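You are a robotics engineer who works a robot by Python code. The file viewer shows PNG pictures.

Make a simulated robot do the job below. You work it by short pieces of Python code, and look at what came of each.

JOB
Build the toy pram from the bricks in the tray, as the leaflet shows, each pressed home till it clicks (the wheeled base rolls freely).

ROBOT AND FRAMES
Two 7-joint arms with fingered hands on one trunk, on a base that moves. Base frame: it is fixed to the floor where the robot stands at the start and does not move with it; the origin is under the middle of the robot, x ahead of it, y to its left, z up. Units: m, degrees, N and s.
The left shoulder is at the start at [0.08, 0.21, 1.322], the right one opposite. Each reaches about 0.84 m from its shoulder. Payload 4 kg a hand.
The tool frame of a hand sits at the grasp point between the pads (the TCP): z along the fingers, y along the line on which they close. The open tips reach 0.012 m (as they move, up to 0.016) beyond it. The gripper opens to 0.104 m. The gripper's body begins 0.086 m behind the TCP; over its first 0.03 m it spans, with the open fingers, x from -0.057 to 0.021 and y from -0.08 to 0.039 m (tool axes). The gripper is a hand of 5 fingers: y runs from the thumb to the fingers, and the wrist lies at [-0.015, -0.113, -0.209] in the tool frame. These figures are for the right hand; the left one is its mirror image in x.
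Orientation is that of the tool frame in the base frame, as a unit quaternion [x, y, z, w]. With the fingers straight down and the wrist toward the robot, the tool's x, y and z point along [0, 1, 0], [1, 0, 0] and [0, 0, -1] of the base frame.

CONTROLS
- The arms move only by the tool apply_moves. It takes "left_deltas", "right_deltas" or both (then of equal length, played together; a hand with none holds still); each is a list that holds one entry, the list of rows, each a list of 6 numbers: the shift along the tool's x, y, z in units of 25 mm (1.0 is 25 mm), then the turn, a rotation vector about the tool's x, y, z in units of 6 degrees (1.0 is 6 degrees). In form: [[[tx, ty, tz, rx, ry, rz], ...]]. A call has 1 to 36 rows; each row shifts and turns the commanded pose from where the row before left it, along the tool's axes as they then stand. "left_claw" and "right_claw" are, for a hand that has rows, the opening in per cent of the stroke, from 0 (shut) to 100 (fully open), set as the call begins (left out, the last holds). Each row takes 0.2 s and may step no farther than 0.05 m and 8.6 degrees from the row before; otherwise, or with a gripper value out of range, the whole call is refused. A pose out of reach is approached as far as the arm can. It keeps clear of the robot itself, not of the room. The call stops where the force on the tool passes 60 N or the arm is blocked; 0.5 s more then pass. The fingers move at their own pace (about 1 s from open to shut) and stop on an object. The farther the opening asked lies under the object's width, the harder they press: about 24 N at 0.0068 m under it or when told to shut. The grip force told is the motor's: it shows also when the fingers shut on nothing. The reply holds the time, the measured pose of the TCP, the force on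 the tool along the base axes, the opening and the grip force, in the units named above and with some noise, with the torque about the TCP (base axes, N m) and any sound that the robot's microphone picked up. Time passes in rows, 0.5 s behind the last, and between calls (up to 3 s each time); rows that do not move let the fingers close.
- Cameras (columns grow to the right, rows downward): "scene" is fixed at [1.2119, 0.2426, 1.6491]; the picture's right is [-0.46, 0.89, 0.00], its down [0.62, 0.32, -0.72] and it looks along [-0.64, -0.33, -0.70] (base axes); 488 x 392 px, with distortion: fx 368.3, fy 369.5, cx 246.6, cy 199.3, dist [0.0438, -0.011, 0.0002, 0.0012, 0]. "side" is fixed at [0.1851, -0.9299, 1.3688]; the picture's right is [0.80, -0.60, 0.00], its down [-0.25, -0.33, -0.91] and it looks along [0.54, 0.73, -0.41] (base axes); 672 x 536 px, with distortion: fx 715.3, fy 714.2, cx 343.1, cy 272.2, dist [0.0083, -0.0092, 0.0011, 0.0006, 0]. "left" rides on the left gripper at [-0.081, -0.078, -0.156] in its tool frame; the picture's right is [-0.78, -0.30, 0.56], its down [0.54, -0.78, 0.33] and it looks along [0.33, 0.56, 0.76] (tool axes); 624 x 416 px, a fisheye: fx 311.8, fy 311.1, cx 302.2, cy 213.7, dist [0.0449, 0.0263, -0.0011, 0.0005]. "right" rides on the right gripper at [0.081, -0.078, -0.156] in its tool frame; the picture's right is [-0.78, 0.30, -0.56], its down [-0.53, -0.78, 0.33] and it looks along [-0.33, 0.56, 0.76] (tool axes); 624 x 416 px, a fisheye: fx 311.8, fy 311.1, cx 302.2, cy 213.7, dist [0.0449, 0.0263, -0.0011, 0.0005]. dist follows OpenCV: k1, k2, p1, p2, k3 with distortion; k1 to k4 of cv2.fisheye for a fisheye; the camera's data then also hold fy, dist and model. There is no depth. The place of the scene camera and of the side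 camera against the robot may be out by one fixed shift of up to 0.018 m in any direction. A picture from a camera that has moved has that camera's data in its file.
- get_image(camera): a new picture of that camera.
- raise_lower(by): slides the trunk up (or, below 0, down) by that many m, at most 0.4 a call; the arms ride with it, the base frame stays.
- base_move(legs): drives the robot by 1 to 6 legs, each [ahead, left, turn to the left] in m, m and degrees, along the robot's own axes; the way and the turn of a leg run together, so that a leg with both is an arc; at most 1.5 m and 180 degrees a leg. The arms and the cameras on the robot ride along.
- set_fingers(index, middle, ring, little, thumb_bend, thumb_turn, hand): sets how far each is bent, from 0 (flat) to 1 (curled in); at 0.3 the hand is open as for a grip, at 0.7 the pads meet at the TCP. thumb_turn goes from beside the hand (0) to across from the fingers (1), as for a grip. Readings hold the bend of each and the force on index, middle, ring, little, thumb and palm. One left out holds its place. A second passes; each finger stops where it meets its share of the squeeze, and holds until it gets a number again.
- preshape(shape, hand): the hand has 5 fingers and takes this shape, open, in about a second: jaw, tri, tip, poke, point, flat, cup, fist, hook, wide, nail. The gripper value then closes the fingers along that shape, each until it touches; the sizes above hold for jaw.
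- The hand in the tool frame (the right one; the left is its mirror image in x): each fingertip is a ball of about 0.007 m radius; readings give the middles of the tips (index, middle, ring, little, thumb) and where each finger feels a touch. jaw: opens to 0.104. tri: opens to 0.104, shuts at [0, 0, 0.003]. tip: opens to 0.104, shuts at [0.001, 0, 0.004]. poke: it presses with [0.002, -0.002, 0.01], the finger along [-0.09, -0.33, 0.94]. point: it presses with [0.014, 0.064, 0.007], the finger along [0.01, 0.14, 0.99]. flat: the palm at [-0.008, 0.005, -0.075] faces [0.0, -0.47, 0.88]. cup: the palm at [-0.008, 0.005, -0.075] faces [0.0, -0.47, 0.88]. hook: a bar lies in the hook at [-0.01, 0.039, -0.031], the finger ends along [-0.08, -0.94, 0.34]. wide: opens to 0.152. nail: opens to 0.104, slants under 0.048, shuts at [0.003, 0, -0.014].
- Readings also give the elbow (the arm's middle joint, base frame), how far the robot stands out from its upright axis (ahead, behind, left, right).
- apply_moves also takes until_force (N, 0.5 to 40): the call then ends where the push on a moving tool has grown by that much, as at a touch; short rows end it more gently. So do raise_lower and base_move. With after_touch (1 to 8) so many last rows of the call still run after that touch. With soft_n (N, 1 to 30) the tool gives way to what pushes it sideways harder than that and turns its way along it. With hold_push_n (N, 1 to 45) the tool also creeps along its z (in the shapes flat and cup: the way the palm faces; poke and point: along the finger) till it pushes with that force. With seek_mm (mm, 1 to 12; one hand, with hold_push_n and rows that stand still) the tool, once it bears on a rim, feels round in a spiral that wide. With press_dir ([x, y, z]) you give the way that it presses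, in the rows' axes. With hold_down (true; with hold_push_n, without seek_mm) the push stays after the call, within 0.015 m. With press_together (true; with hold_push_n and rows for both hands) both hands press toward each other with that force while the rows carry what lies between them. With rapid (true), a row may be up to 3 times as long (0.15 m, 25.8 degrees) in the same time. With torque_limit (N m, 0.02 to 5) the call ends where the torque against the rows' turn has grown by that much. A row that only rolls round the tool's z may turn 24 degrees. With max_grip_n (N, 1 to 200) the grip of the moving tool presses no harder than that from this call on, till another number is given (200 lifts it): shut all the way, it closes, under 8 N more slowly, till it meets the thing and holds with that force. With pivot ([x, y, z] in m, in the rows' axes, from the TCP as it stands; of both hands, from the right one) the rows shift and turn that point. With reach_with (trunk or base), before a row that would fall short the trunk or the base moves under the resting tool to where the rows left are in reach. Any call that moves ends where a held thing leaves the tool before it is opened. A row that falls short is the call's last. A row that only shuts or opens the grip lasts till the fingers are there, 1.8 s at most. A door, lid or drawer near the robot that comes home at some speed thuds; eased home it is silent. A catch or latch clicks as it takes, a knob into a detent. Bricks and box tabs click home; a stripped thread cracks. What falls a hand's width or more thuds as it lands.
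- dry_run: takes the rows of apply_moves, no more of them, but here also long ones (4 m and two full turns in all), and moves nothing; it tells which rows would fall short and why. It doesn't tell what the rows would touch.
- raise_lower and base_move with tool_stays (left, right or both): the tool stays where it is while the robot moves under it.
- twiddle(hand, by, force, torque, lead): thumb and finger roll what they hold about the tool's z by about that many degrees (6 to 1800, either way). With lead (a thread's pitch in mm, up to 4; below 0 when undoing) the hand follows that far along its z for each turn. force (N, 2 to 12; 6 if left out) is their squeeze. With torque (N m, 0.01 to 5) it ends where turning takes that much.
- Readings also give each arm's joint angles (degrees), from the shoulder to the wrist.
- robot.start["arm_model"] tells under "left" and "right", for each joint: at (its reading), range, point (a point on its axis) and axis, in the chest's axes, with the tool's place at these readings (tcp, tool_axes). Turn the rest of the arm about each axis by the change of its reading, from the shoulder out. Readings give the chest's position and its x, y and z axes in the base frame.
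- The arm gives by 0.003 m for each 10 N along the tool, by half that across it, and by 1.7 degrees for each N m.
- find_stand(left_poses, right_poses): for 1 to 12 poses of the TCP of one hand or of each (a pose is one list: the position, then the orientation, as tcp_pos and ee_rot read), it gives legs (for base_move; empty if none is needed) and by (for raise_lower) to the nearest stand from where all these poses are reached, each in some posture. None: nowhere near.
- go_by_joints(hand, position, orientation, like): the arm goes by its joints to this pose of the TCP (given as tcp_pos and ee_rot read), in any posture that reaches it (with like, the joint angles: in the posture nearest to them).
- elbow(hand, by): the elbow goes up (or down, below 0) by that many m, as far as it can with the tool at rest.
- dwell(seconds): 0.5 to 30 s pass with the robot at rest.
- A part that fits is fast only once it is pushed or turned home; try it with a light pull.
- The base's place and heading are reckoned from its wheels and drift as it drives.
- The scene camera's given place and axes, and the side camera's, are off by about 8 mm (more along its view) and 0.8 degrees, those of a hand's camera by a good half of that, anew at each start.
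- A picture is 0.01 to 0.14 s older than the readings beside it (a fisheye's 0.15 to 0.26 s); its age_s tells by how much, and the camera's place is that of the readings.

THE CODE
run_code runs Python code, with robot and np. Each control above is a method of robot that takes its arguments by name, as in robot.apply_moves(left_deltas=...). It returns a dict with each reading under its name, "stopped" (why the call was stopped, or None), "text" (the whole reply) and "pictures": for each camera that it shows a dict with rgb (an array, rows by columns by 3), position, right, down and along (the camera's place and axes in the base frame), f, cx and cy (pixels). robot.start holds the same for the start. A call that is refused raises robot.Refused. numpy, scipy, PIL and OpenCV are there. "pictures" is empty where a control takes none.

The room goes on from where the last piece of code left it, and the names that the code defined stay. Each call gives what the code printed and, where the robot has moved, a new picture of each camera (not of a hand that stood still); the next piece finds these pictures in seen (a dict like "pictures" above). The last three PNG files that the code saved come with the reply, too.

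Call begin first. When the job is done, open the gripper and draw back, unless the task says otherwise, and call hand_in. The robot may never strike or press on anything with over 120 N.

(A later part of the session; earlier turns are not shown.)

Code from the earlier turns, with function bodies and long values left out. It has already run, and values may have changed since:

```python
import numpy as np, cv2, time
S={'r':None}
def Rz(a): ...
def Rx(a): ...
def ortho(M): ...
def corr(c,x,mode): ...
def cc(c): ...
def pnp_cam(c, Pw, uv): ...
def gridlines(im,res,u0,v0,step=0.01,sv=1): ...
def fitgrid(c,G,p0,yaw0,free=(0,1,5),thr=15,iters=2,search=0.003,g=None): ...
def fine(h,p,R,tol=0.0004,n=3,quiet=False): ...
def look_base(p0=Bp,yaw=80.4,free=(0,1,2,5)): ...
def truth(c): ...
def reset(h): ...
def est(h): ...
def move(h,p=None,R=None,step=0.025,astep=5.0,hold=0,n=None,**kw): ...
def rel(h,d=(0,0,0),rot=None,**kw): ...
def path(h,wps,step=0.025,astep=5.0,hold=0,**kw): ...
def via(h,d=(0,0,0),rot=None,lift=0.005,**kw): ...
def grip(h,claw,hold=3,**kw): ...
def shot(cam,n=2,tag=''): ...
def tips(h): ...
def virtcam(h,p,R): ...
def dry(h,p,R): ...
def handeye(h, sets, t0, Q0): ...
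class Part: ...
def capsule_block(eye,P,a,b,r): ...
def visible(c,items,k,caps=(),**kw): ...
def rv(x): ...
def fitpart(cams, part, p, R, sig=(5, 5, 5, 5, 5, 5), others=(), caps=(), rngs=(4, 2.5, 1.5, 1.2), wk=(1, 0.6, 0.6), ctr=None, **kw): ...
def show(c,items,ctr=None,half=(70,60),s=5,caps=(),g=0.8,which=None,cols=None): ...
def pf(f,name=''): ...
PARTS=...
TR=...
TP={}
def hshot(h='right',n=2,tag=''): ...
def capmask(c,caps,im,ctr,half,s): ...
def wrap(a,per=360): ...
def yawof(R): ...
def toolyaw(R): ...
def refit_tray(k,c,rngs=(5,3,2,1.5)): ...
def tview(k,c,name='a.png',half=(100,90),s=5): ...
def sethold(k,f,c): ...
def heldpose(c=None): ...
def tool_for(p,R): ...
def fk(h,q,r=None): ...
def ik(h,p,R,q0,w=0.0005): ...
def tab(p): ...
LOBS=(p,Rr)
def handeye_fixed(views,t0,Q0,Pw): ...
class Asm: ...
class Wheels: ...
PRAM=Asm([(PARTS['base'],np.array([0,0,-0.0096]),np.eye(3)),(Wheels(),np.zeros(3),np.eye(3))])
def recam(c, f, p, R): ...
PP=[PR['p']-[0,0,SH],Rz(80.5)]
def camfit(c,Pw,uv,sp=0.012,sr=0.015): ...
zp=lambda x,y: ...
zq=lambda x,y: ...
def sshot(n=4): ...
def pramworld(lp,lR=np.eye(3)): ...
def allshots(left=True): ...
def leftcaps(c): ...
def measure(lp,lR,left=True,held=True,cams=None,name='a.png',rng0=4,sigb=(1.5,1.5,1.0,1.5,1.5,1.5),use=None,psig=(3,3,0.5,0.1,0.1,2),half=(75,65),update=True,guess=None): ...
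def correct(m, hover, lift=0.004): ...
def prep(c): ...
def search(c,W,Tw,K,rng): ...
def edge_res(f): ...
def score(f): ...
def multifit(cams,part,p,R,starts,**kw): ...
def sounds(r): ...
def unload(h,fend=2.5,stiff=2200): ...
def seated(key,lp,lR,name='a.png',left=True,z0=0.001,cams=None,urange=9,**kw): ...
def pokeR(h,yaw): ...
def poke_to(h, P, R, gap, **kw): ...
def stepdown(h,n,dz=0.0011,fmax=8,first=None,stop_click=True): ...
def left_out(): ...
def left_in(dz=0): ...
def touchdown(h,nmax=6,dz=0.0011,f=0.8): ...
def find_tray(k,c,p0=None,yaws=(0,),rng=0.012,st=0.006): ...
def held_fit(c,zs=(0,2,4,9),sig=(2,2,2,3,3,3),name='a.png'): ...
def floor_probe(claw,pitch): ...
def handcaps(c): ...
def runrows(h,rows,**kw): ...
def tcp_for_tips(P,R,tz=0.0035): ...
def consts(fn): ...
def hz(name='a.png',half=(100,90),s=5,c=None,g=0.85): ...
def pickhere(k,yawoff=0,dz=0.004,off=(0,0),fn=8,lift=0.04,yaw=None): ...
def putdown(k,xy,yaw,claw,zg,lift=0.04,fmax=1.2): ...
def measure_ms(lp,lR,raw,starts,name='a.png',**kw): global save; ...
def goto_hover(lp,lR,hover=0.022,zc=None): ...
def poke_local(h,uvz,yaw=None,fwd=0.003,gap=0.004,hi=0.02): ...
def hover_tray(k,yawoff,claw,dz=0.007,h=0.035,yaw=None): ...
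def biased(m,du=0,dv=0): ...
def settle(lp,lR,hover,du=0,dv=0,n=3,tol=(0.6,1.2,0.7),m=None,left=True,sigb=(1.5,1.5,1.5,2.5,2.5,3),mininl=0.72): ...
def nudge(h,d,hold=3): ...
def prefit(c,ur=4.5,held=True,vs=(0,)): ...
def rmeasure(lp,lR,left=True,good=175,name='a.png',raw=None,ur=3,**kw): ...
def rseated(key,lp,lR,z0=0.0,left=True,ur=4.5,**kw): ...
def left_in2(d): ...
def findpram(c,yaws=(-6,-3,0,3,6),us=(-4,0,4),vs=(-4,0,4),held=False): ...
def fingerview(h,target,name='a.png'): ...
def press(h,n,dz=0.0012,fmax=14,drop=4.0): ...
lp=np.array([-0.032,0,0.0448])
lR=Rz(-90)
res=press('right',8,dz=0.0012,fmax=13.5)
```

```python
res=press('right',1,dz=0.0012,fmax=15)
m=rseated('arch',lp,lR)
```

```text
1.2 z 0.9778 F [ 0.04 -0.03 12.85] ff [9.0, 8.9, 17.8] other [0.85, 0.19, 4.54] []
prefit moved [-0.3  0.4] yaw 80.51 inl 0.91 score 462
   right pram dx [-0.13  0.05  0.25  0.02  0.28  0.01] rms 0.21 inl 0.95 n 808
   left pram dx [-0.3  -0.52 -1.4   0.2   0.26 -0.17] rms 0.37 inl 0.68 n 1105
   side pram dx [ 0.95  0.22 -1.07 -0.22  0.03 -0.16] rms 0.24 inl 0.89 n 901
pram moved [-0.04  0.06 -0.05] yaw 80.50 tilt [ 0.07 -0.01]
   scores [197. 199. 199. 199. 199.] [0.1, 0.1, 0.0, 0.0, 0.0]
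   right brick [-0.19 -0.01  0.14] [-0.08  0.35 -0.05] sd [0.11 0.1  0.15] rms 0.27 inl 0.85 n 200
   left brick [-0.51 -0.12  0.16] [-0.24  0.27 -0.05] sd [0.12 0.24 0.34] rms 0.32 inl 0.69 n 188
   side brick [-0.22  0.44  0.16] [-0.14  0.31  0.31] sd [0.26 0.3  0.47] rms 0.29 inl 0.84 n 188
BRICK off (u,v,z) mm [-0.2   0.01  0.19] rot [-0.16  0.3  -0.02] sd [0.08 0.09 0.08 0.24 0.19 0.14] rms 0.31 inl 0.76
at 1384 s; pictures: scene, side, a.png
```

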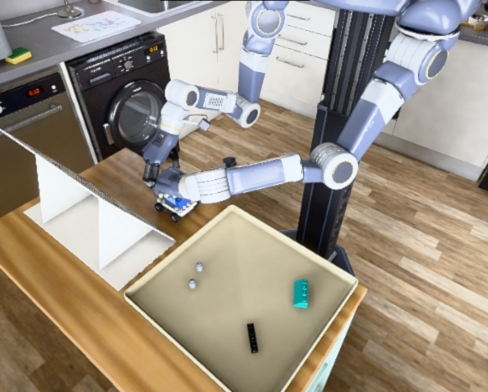

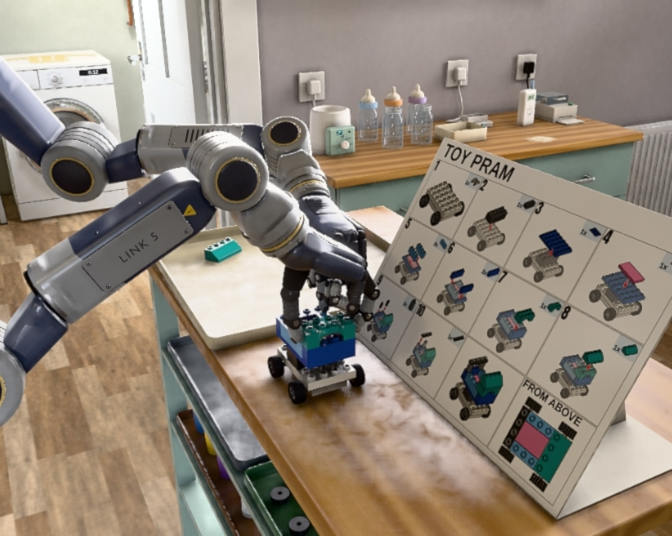

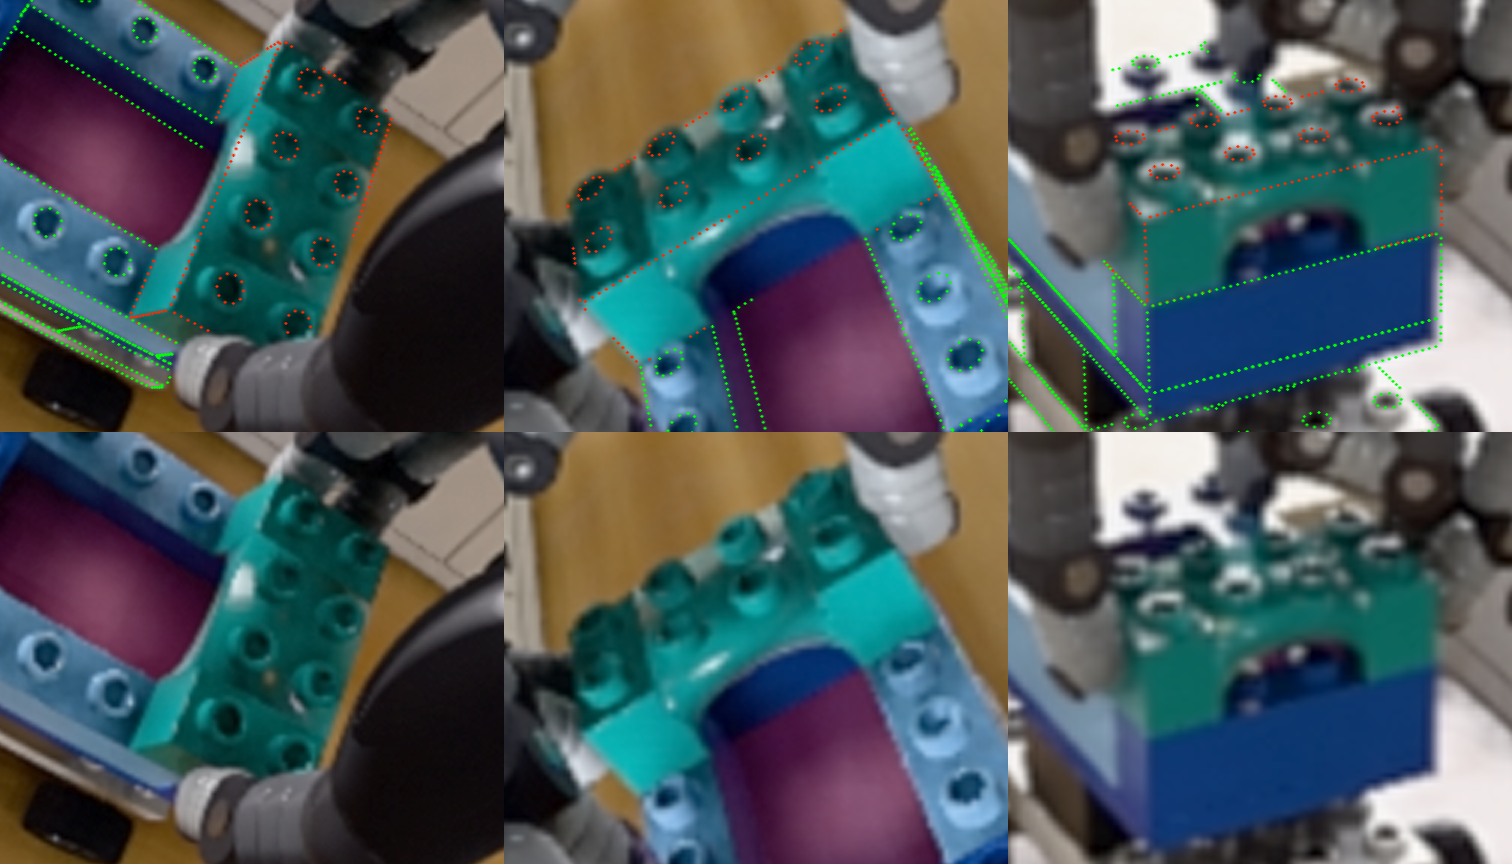

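```python
PRAM.items.append((PARTS[TR['arch'][0]],lp.copy(),lR.copy()))
unload('right')
unload('left',stiff=1400,fend=1.5)
rel('left',(0,0,0.016),hold=1)
path('left',[(est('left')[0]+[0,0.02,0.01],est('left')[1]),(LOBS[0]+[0,0.01,0.01],LOBS[1])],hold=0)
grip('right',76,hold=6,max_grip_n=200)
rel('right',(0,0,0.03),step=0.006)
rel('right',(0,0,0.025),step=0.015,hold=2)
left_out()
c=hshot(); findpram(c,yaws=(0,),us=(-4,0,4),vs=(0,))
```

```text
unload F 13.09 up 4.7 []
  unload F 5.62 up 1.8 []
  unload F 3.85 up 1.1 []
  F 2.15
  unload F 4.47 up 2.1 []
  unload F 2.22 up 1.1 []
  F 0.6
l p=[ 0.6545 -0.2503  0.9922] yaw=-98.9 z=[-0.143 -0.314 -0.939] F=[-0.2, 0.3, 0.2] M=[0.01, 0.01, 0.0] w=0.0002 g=0.1 ff=[0.0, 0.0, 0.0, 0.0, 0.0, 0.0] | left joints allow a turn about the tool's z of: [30.0, -170.0]
l p=[ 0.6853 -0.1851  0.999 ] yaw=-88.1 z=[ 0.021 -0.568 -0.823] F=[-0.4, -0.1, -0.2] M=[0.02, 0.01, -0.03] w=0.0002 g=0.0 ff=[0.0, 0.0, 0.0, 0.1, 0.1, 0.0] | left joints allow a turn about the tool's z of: [110.0, -240.0]
r p=[ 0.6162 -0.3072  0.9783] yaw=-9.2 z=[-0.006  0.008 -1.   ] F=[1.3, -0.2, -0.6] M=[0.03, 0.01, 0.0] w=0.0785 g=0.0 ff=[0.0, 0.0, 0.0, 0.1, 0.0, 0.0] | right joints allow a turn about the tool's z of: [80.0, -200.0]
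r p=[ 0.6161 -0.3074  1.008 ] yaw=-9.2 z=[-0.006  0.008 -1.   ] F=[-0.1, -0.6, -0.4] M=[-0.02, -0.02, 0.03] w=0.0785 g=0.0 ff=[0.0, 0.0, 0.1, 0.1, 0.0, 0.0] | right joints allow a turn about the tool's z of: [70.0, -200.0]
r p=[ 0.616  -0.3071  1.0329] yaw=-9.2 z=[-0.008  0.009 -1.   ] F=[-0.5, 0.3, 0.1] M=[0.0, 0.02, 0.02] w=0.0785 g=0.1 ff=[0.1, 0.1, 0.0, 0.1, 0.0, 0.0] | right joints allow a turn about the tool's z of: [60.0, -200.0]
left elbow [0.3769, 0.2468, 1.0376] [42.0, 19.8, 18.0, 98.8, 61.8, -69.2, -56.5]
[666, 666, 357]
pram [ 0.6205 -0.2771  0.9166] yaw 80.63 inl 0.86 [[ 0.658 -0.17   0.917]]
at 1404 s; pictures: scene, right, left, side
```

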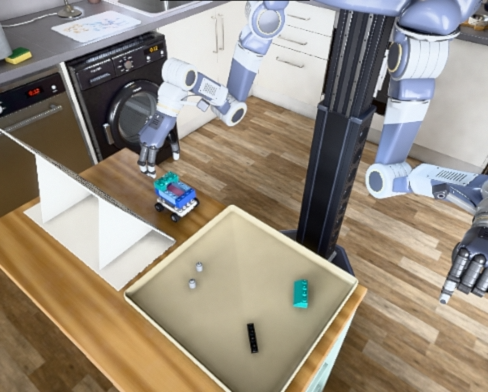

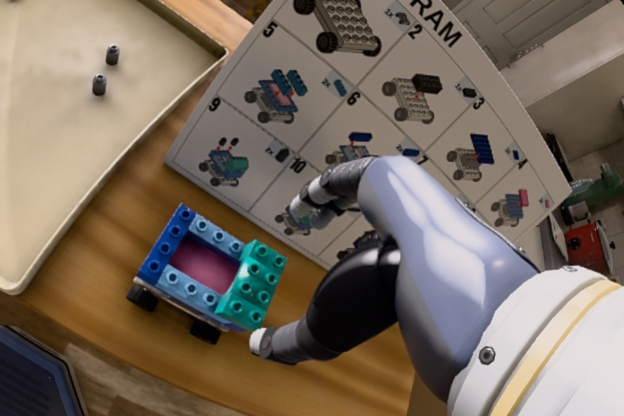

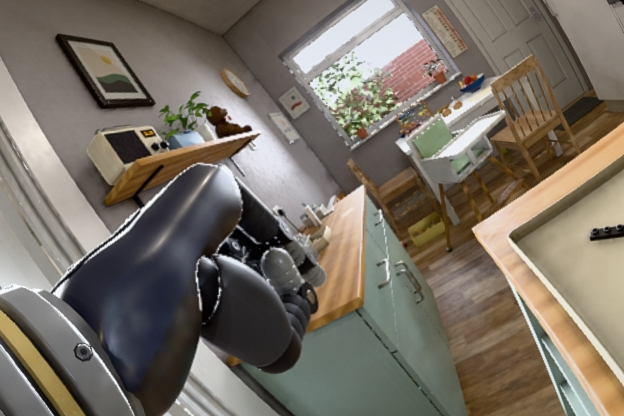

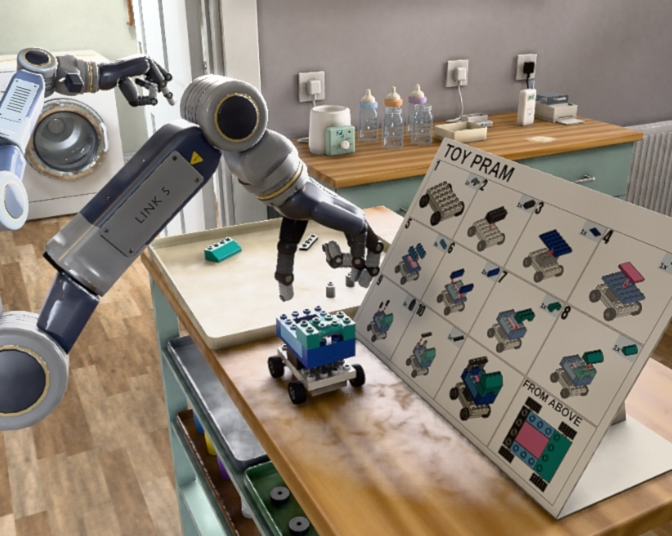

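```python
from PIL import Image
cs=sshot(); im=Image.fromarray(cs['rgb']).crop((355,290,625,500)).resize((1350,1050),Image.LANCZOS); im.save('leaf.png')
c=hover_tray('slope',0,75,dz=0.002)
f=TP['slope']; print(f['p'],yawof(f['R']),f['inl'])
```

```text
21.3 every row is in reach
r p=[0.7251 0.1554 0.9372] yaw=21.3 z=[-0.002 -0.003 -1.   ] F=[0.0, -0.1, 0.5] M=[-0.01, 0.0, -0.04] w=0.0782 g=0.1 ff=[0.0, 0.1, 0.0, 0.1, 0.0, 0.0] | right joints allow a turn about the tool's z of: [50.0, -70.0]
slope p [0.7239 0.1536 0.8885] yaw 21.15 tilt [ 0. -0.] sd [0.15 0.07 0.29 0.   0.   0.13] rms 0.27 inl 0.86 n 287
elbow [0.4464, -0.1438, 1.1302]
[0.7239 0.1536 0.8885] 21.146282148208474 0.8596232693208042
at 1411 s; pictures: scene, right, side, leaf.png, a.png
```

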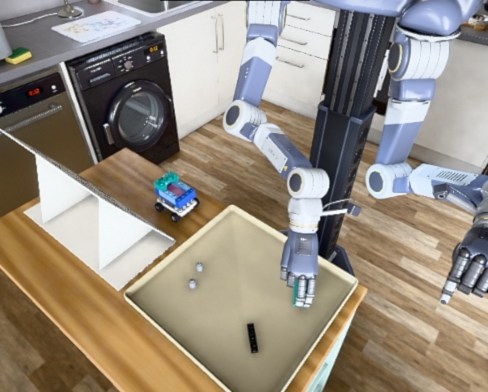

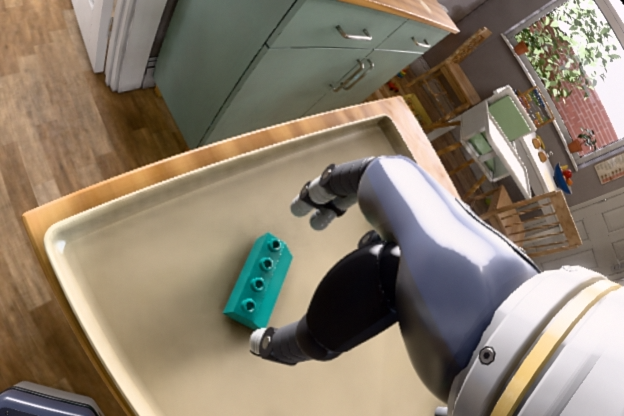

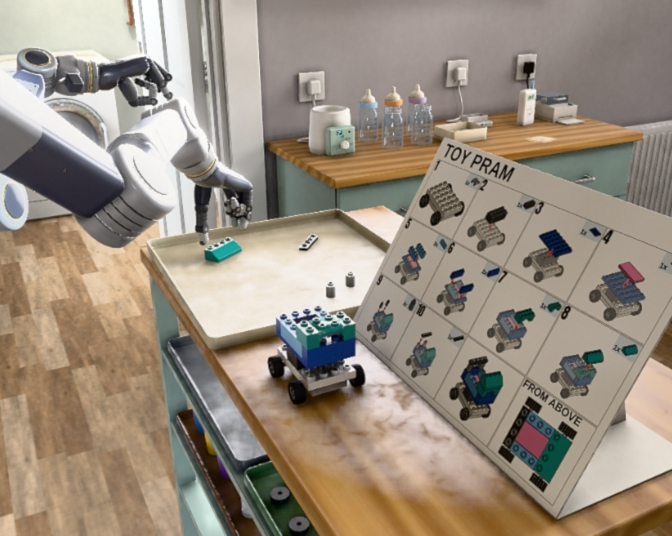

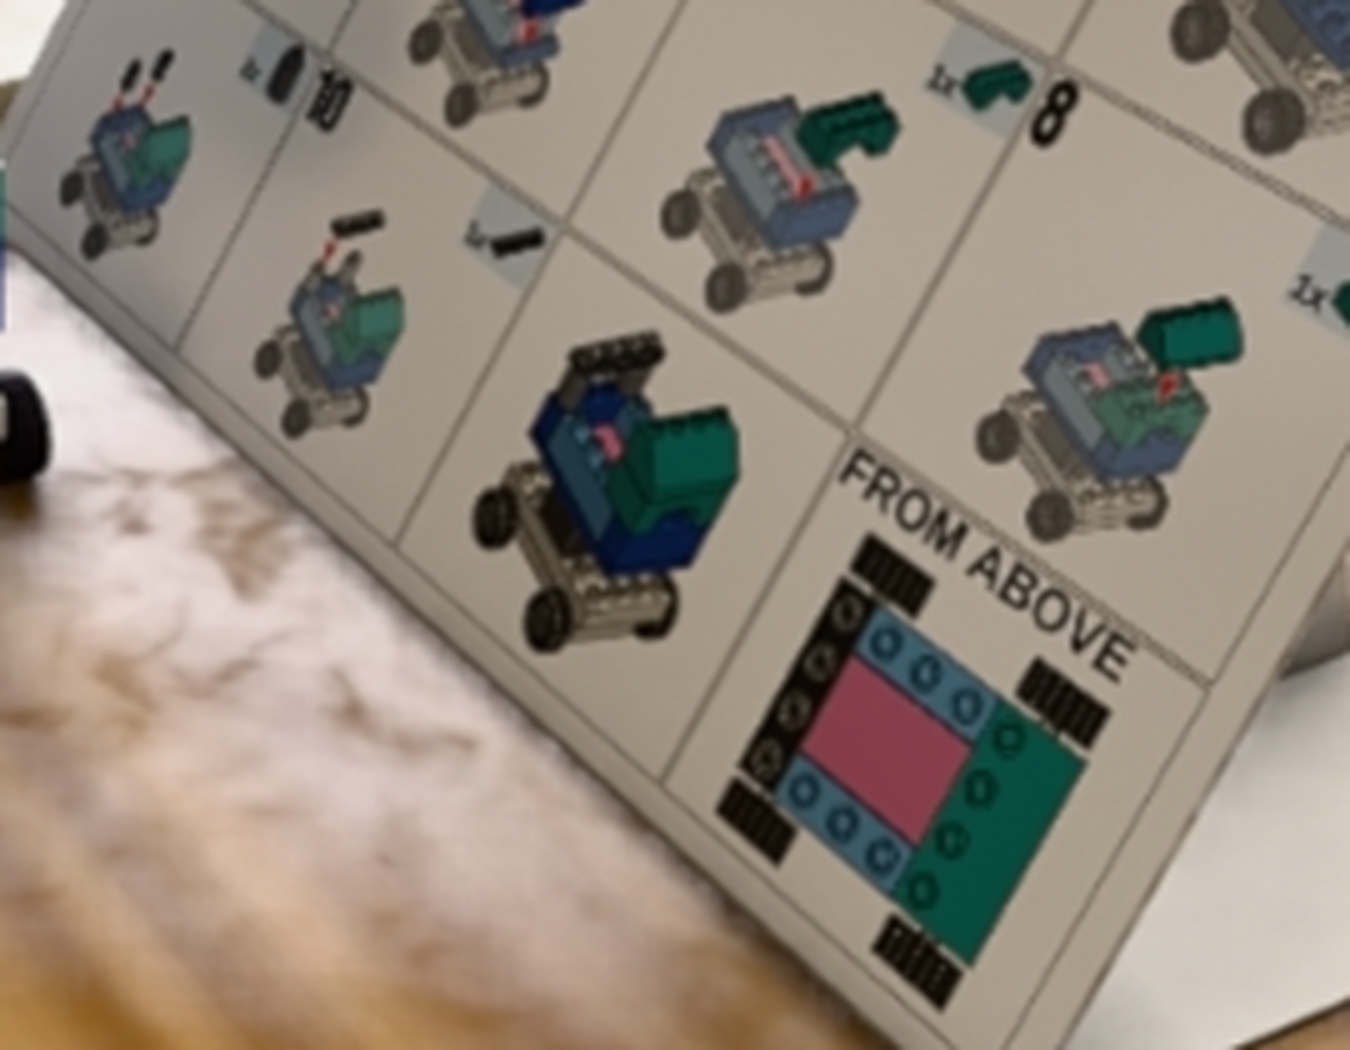

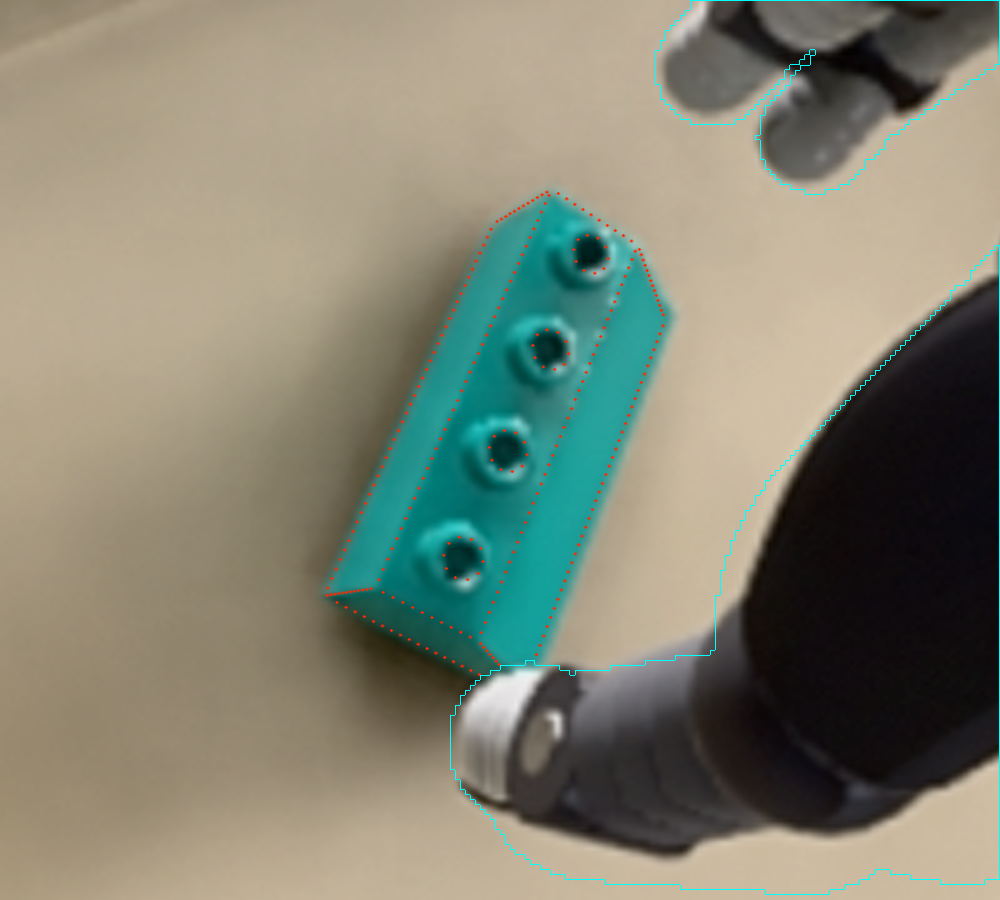

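```python
ok=pickhere('slope',0,dz=0.0015,off=(0.004,0.0005),fn=8)
print(ok)
c=hshot(); f=find_tray('slope',c,rng=0.003,st=0.003); tview('slope',c)
```

```text
r p=[0.7232 0.1586 0.9184] yaw=21.3 z=[-0.005 -0.004 -1.   ] F=[0.1, 0.6, -0.4] M=[0.02, -0.01, -0.01] w=0.0782 g=0.1 ff=[0.0, 0.1, 0.0, 0.0, 0.1, 0.1] | right joints allow a turn about the tool's z of: [50.0, -70.0]
r p=[0.7237 0.1583 0.9017] yaw=21.5 z=[ 0.003  0.001 -1.   ] F=[0.1, 0.1, -0.5] M=[0.02, 0.02, 0.04] w=0.0782 g=0.1 ff=[0.0, 0.1, 0.1, 0.0, 0.0, 0.0] | right joints allow a turn about the tool's z of: [50.0, -60.0]
r p=[0.7237 0.1582 0.9018] yaw=21.5 z=[ 0.003  0.001 -1.   ] F=[0.3, 0.4, -0.4] M=[-0.03, 0.04, -0.02] w=0.0588 g=8.0 ff=[3.6, 3.7, 0.1, 0.1, 7.3, 0.0] | right joints allow a turn about the tool's z of: [50.0, -60.0]
[[0.0085, 0.0373, 0.0045], [-0.009, 0.0377, 0.0044], [0.0, -0.0381, 0.0025]] [[0.0092, 0.0321, 0.0045], [-0.008, 0.0305, 0.004], None, None, [0.0, -0.0319, 0.0028]]
True
slope p [0.7253 0.1545 0.8881] yaw 21.24 tilt [-0.  0.] sd [0.2  0.09 0.31 0.   0.   0.15] rms 0.27 inl 0.86 n 241
at 1418 s; pictures: scene, right, side, a.png
```

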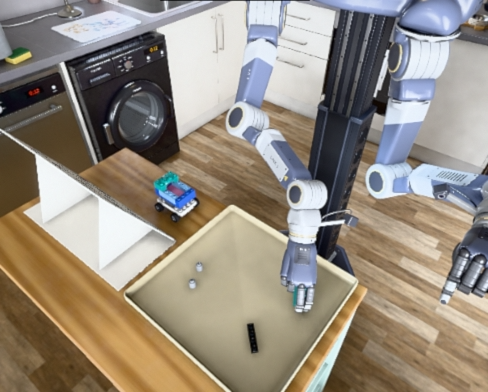

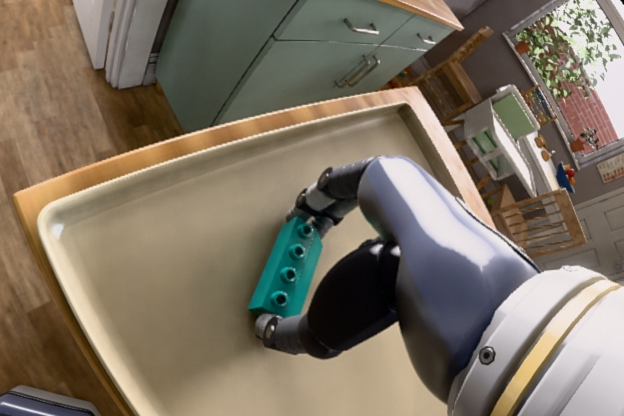

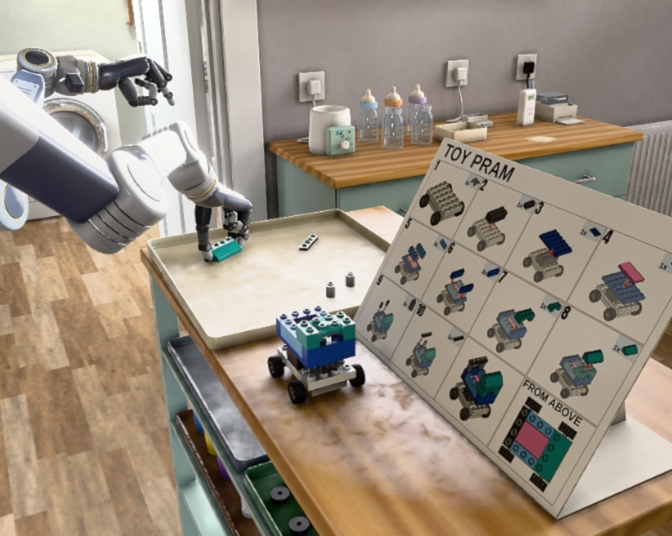

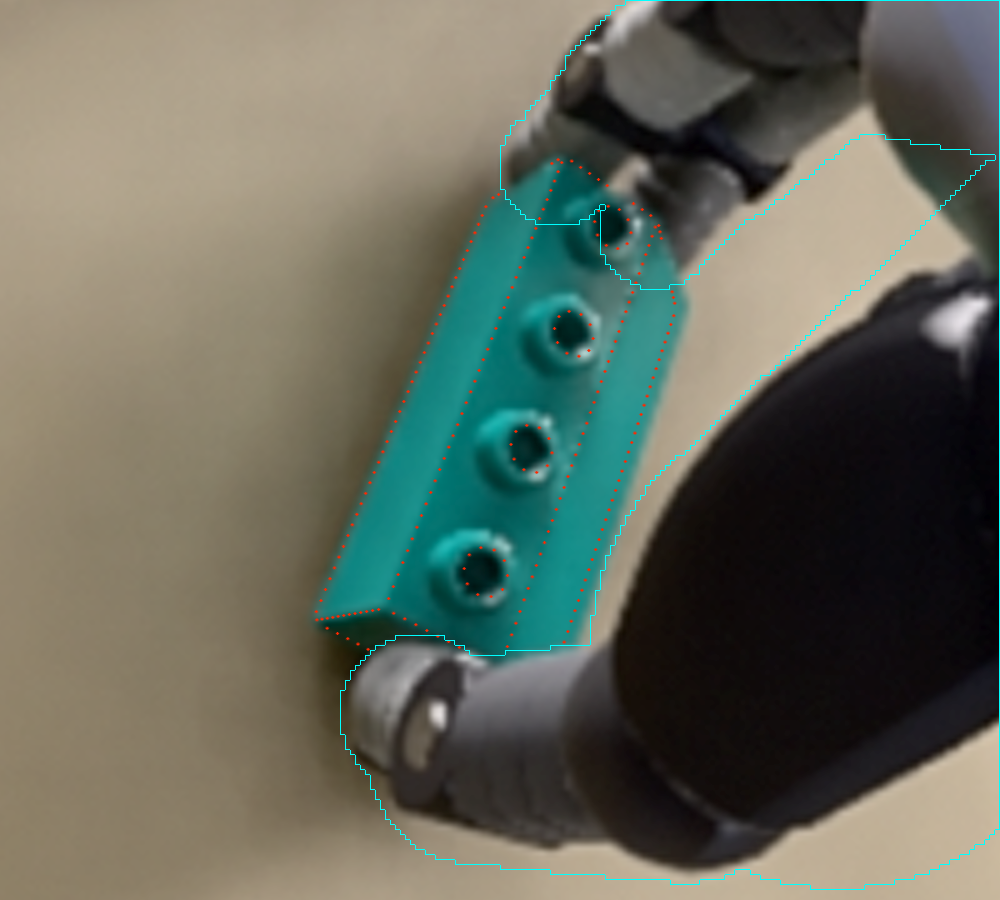

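```python
sethold('slope',TP['slope'],c)
rel('right',(0,0,0.012),step=0.004)
rel('right',(0,0,0.03),step=0.01,hold=2)
c=hshot(); f=held_fit(c,name='h.png')
lp=np.array([-0.032,0,0.064]); lR=Rz(-90)
pw,Rw=pramworld(lp,lR); tp,tR=tool_for(pw+[0,0,0.016],Rw); print(tp,toolyaw(tR))
assert abs(toolyaw(tR)+9)<5
goto_hover(lp,lR,hover=0.016)
left_in(0.012)
m=rmeasure(lp,lR)
```

```text
held slope t [-3.72  0.9  14.26] long axis [0.0005 1.     0.0006] up [-0.0001  0.0006 -1.    ]
r p=[0.7231 0.1577 0.9129] yaw=21.5 z=[ 0.004 -0.001 -1.   ] F=[0.2, -1.3, 0.1] M=[0.03, -0.02, -0.01] w=0.0588 g=8.2 ff=[3.5, 3.8, 0.1, 0.0, 7.2, 0.0] | right joints allow a turn about the tool's z of: [50.0, -60.0]
r p=[0.7225 0.1581 0.9433] yaw=21.5 z=[ 0.003  0.001 -1.   ] F=[0.3, -0.1, -0.9] M=[0.01, -0.01, -0.01] w=0.0588 g=7.9 ff=[3.5, 3.8, 0.0, 0.1, 7.3, 0.0] | right joints allow a turn about the tool's z of: [50.0, -70.0]
 p [0.7207 0.1554 0.9369] yaw 19.80 tilt [1.4  3.41] sd [0.44 0.13 0.53 0.24 0.42 0.21] rms 0.33 inl 0.74 n 253
[ 99. 109. 104. 106. 106.  19.]
in tool [-1.4 -3.   7. ] touch [[0.0085, 0.0318, 0.0041], [-0.0081, 0.0311, 0.0037], None, None, [-0.0004, -0.0318, 0.0027]] tips [[8.5, 37.3, 4.5], [-9.0, 37.7, 4.4], [0.0, -38.1, 2.5]]
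[ 0.6151 -0.3049  1.0109] -9.391333213764904
r p=[ 0.6116 -0.3059  1.0111] yaw=-9.7 z=[ 0.004  0.001 -1.   ] F=[0.2, -0.2, 0.0] M=[0.0, 0.0, 0.0] w=0.0587 g=8.2 ff=[3.3, 4.1, 0.0, 0.0, 7.6, 0.0] | right joints allow a turn about the tool's z of: [70.0, -200.0]
left elbow [0.4321, 0.1706, 1.0587] [-8.1, 31.2, -12.6, 65.6, 72.2, -62.0, -72.6]
prefit moved [ 3.1 -0.6] yaw 80.79 inl 0.86 score 521
pram moved [-0.69  0.09  0.03] yaw 80.79 tilt [ 0.05 -0.04]
   right brick [-3.13  2.83 16.66] [-0.28 -2.47 -0.84] sd [0.13 0.1  0.15] rms 0.24 inl 0.85 n 235
   left brick [-3.54  2.64 16.72] [-0.35 -2.5  -0.76] sd [0.21 0.43 0.56] rms 0.23 inl 0.88 n 175
   side brick [-3.38  3.27 16.71] [-0.38 -2.5  -0.15] sd [0.24 0.3  0.47] rms 0.26 inl 0.88 n 223
BRICK off (u,v,z) mm [-3.12  2.88 16.73] rot [-0.35 -2.54 -0.81] sd [0.09 0.08 0.06 0.23 0.16 0.14] rms 0.27 i
score 265
at 1437 s; pictures: scene, right, left, side, h.png, a.png
```

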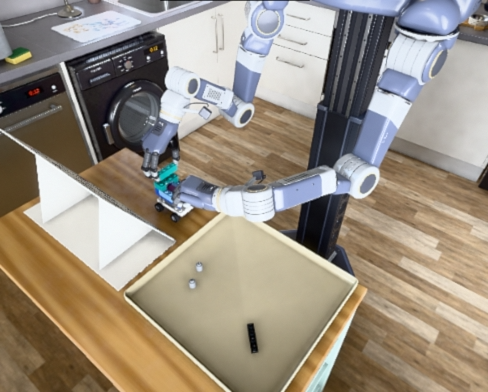

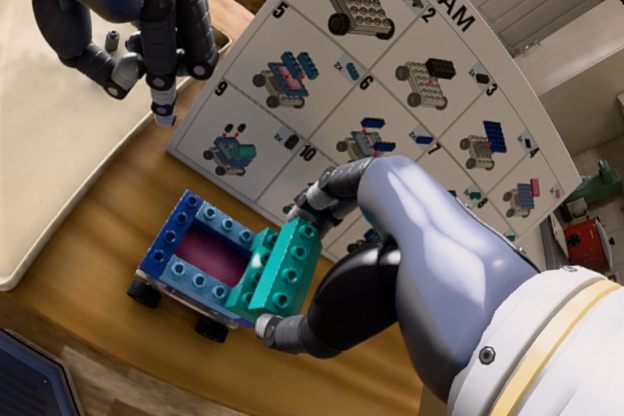

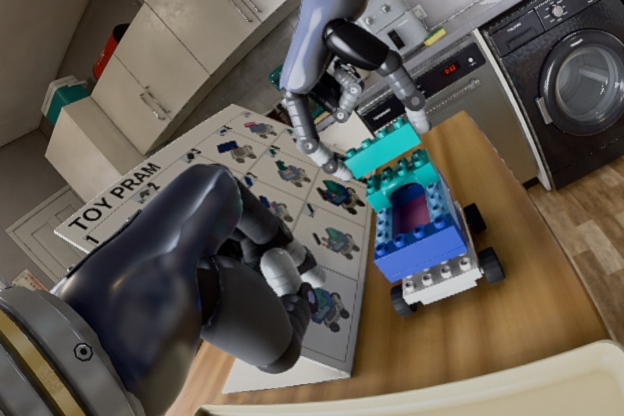

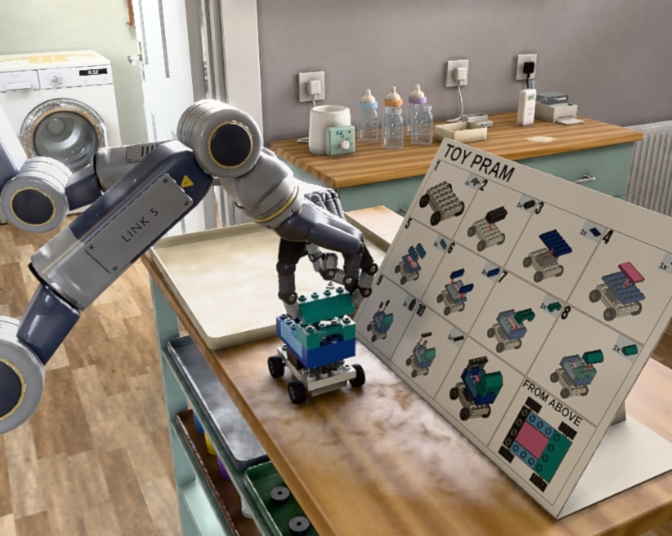

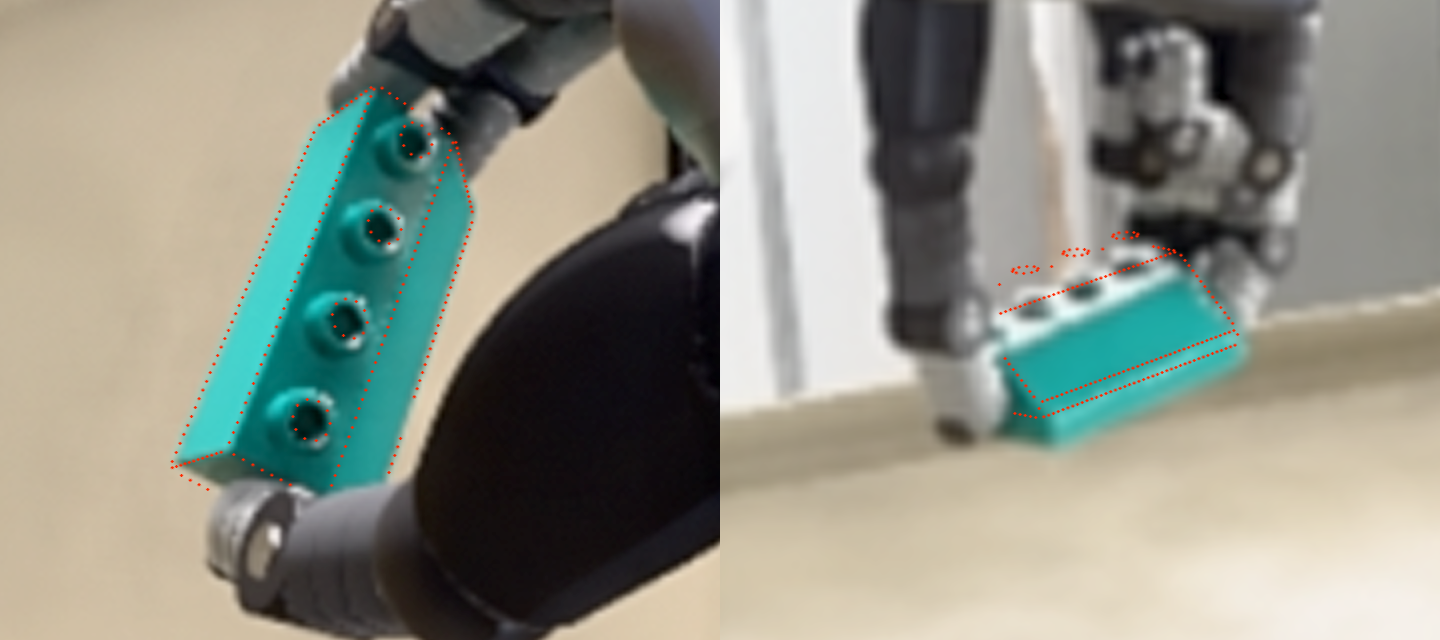

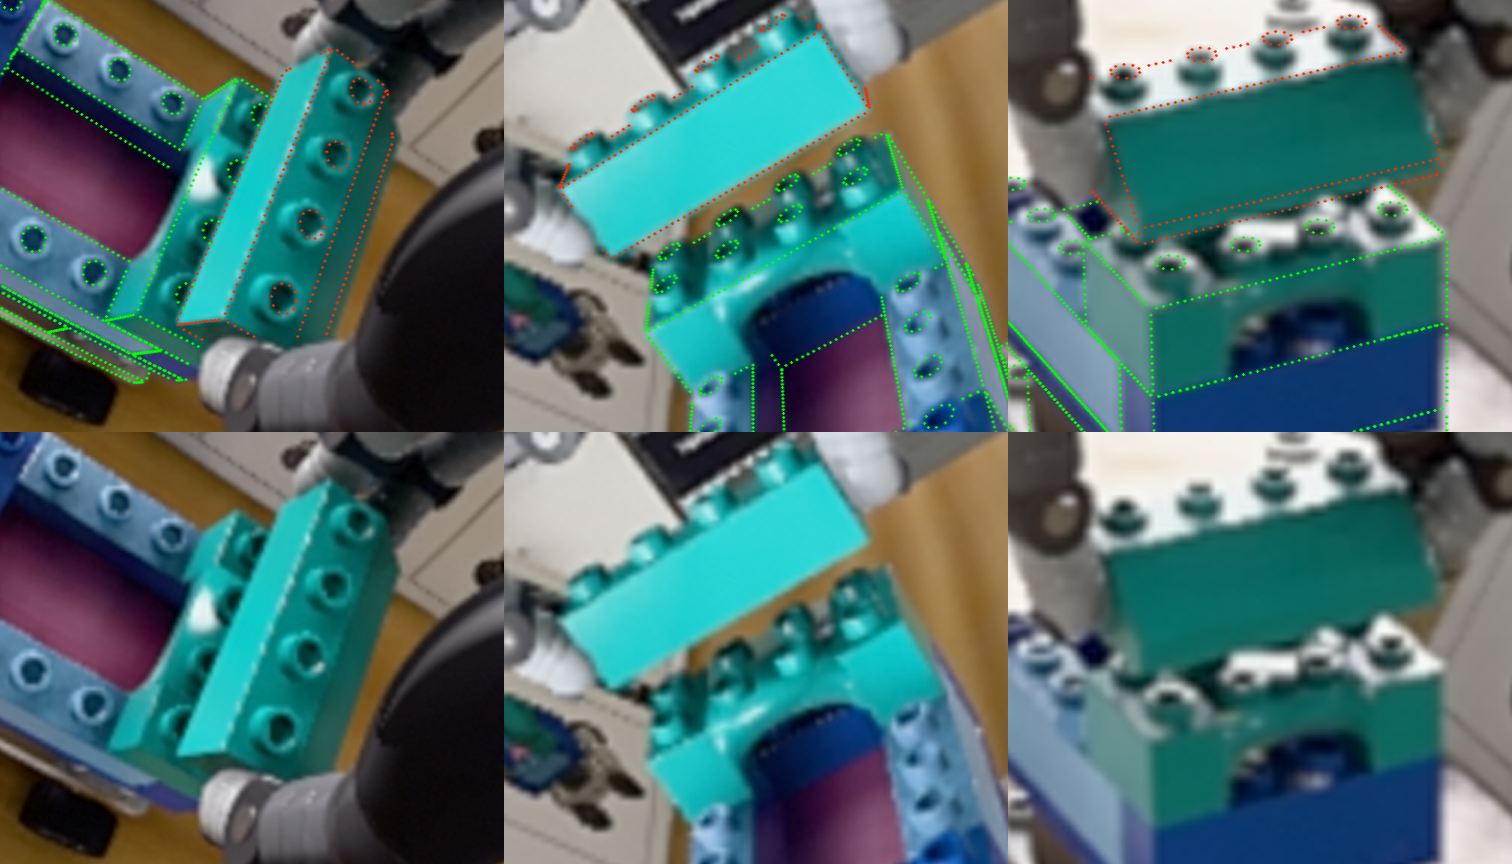

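```python
correct(m,0.0075,0.001)
m=rmeasure(lp,lR)
```

```text
prefit moved [-1.7  0.3] yaw 80.50 inl 0.86 score 606
pram moved [-0.06  0.12  0.09] yaw 80.53 tilt [ 0.06 -0.05]
   right brick [1.6  0.27 7.07] [0.59 0.85 0.31] sd [0.13 0.11 0.16] rms 0.25 inl 0.86 n 235
   left brick [0.81 0.08 7.08] [0.58 0.79 0.27] sd [0.19 0.39 0.52] rms 0.24 inl 0.88 n 175
   side brick [1.24 0.97 7.06] [0.57 0.83 1.13] sd [0.24 0.29 0.47] rms 0.25 inl 0.90 n 219
BRICK off (u,v,z) mm [1.56 0.33 7.12] rot [0.55 0.74 0.25] sd [0.1  0.09 0.06 0.23 0.16 0.15] rms 0.30 inl 0.8
score 248
at 1439 s; pictures: scene, right, side, a.png
```

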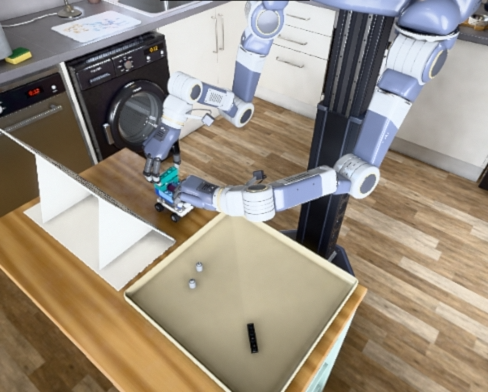

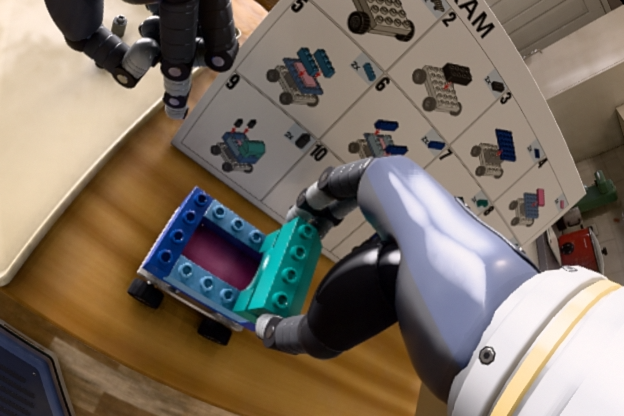

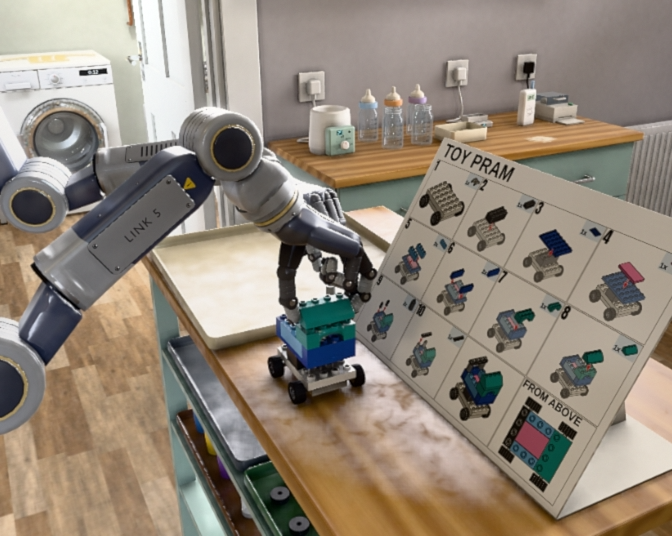

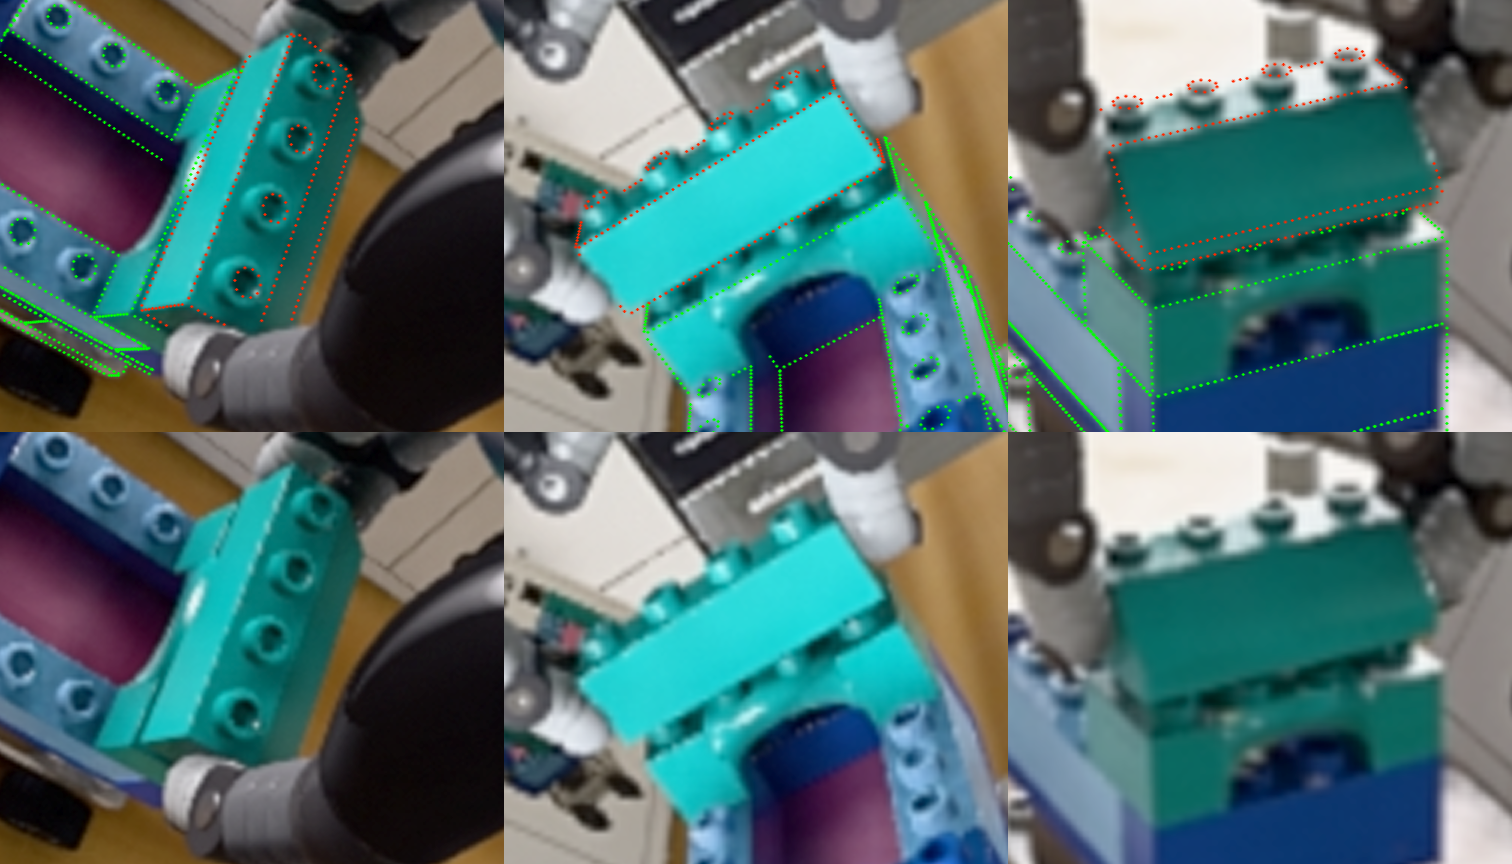

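```python
nudge('right',PP[1]@np.array([-0.0014,-0.0002,-0.0015]))
m=rmeasure(lp,lR)
if abs(m['e'][0])<0.7 and abs(m['e'][1])<0.8:
    stepdown('right',4,dz=0.0011,fmax=2.0)
    m=rmeasure(lp,lR)
```

```text
nudge [-0.  -1.4 -1.5] F [0.0, 0.21, -0.05] []
prefit moved [-0.4  0.4] yaw 80.51 inl 0.87 score 599
pram moved [-0.04  0.09  0.1 ] yaw 80.53 tilt [ 0.06 -0.05]
   right brick [ 0.24 -0.03  5.88] [0.42 0.63 0.41] sd [0.14 0.1  0.16] rms 0.24 inl 0.85 n 235
   left brick [-0.48 -0.38  5.91] [0.39 0.55 0.74] sd [0.18 0.39 0.52] rms 0.22 inl 0.89 n 175
   side brick [0.02 0.7  5.88] [0.36 0.55 0.91] sd [0.23 0.28 0.45] rms 0.21 inl 0.92 n 219
BRICK off (u,v,z) mm [0.23 0.03 5.93] rot [0.36 0.49 0.41] sd [0.1  0.08 0.06 0.23 0.16 0.14] rms 0.28 inl 0.8
score 260
down 1.1 p [0.6154, -0.3032, 0.9991] F [-0.32 -0.29 -0.05] ff [3.7, 3.8, 7.6] tip [ 9.  36.7  4.1] []
down 2.2 p [0.6162, -0.3033, 0.998] F [-0.31 -0.21  0.17] ff [3.8, 3.9, 7.6] tip [ 9.  36.7  4.1] []
down 3.3 p [0.6153, -0.3035, 0.9966] F [ 0.66 -0.18  2.34] ff [4.1, 4.1, 7.7] tip [ 9.  36.7  4.1] []
prefit moved [-0.1  0.7] yaw 80.81 inl 0.86 score 614
pram moved [-0.09 -0.08  0.07] yaw 80.85 tilt [ 0.07 -0.07]
   right brick [-0.12 -0.06  3.74] [ 0.38  0.79 -0.18] sd [0.13 0.1  0.16] rms 0.23 inl 0.85 n 233
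   left brick [-0.67 -0.27  3.78] [ 0.34  0.74 -0.25] sd [0.21 0.39 0.54] rms 0.23 inl 0.88 n 170
   side brick [-0.28  0.57  3.76] [0.32 0.76 0.46] sd [0.23 0.28 0.45] rms 0.23 inl 0.94 n 218
BRICK off (u,v,z) mm [-0.12  0.01  3.8 ] rot [ 0.34  0.69 -0.2 ] sd [0.09 0.08 0.06 0.22 0.16 0.14] rms 0.28 i
score 262
at 1445 s; pictures: scene, right, side, a.png
```

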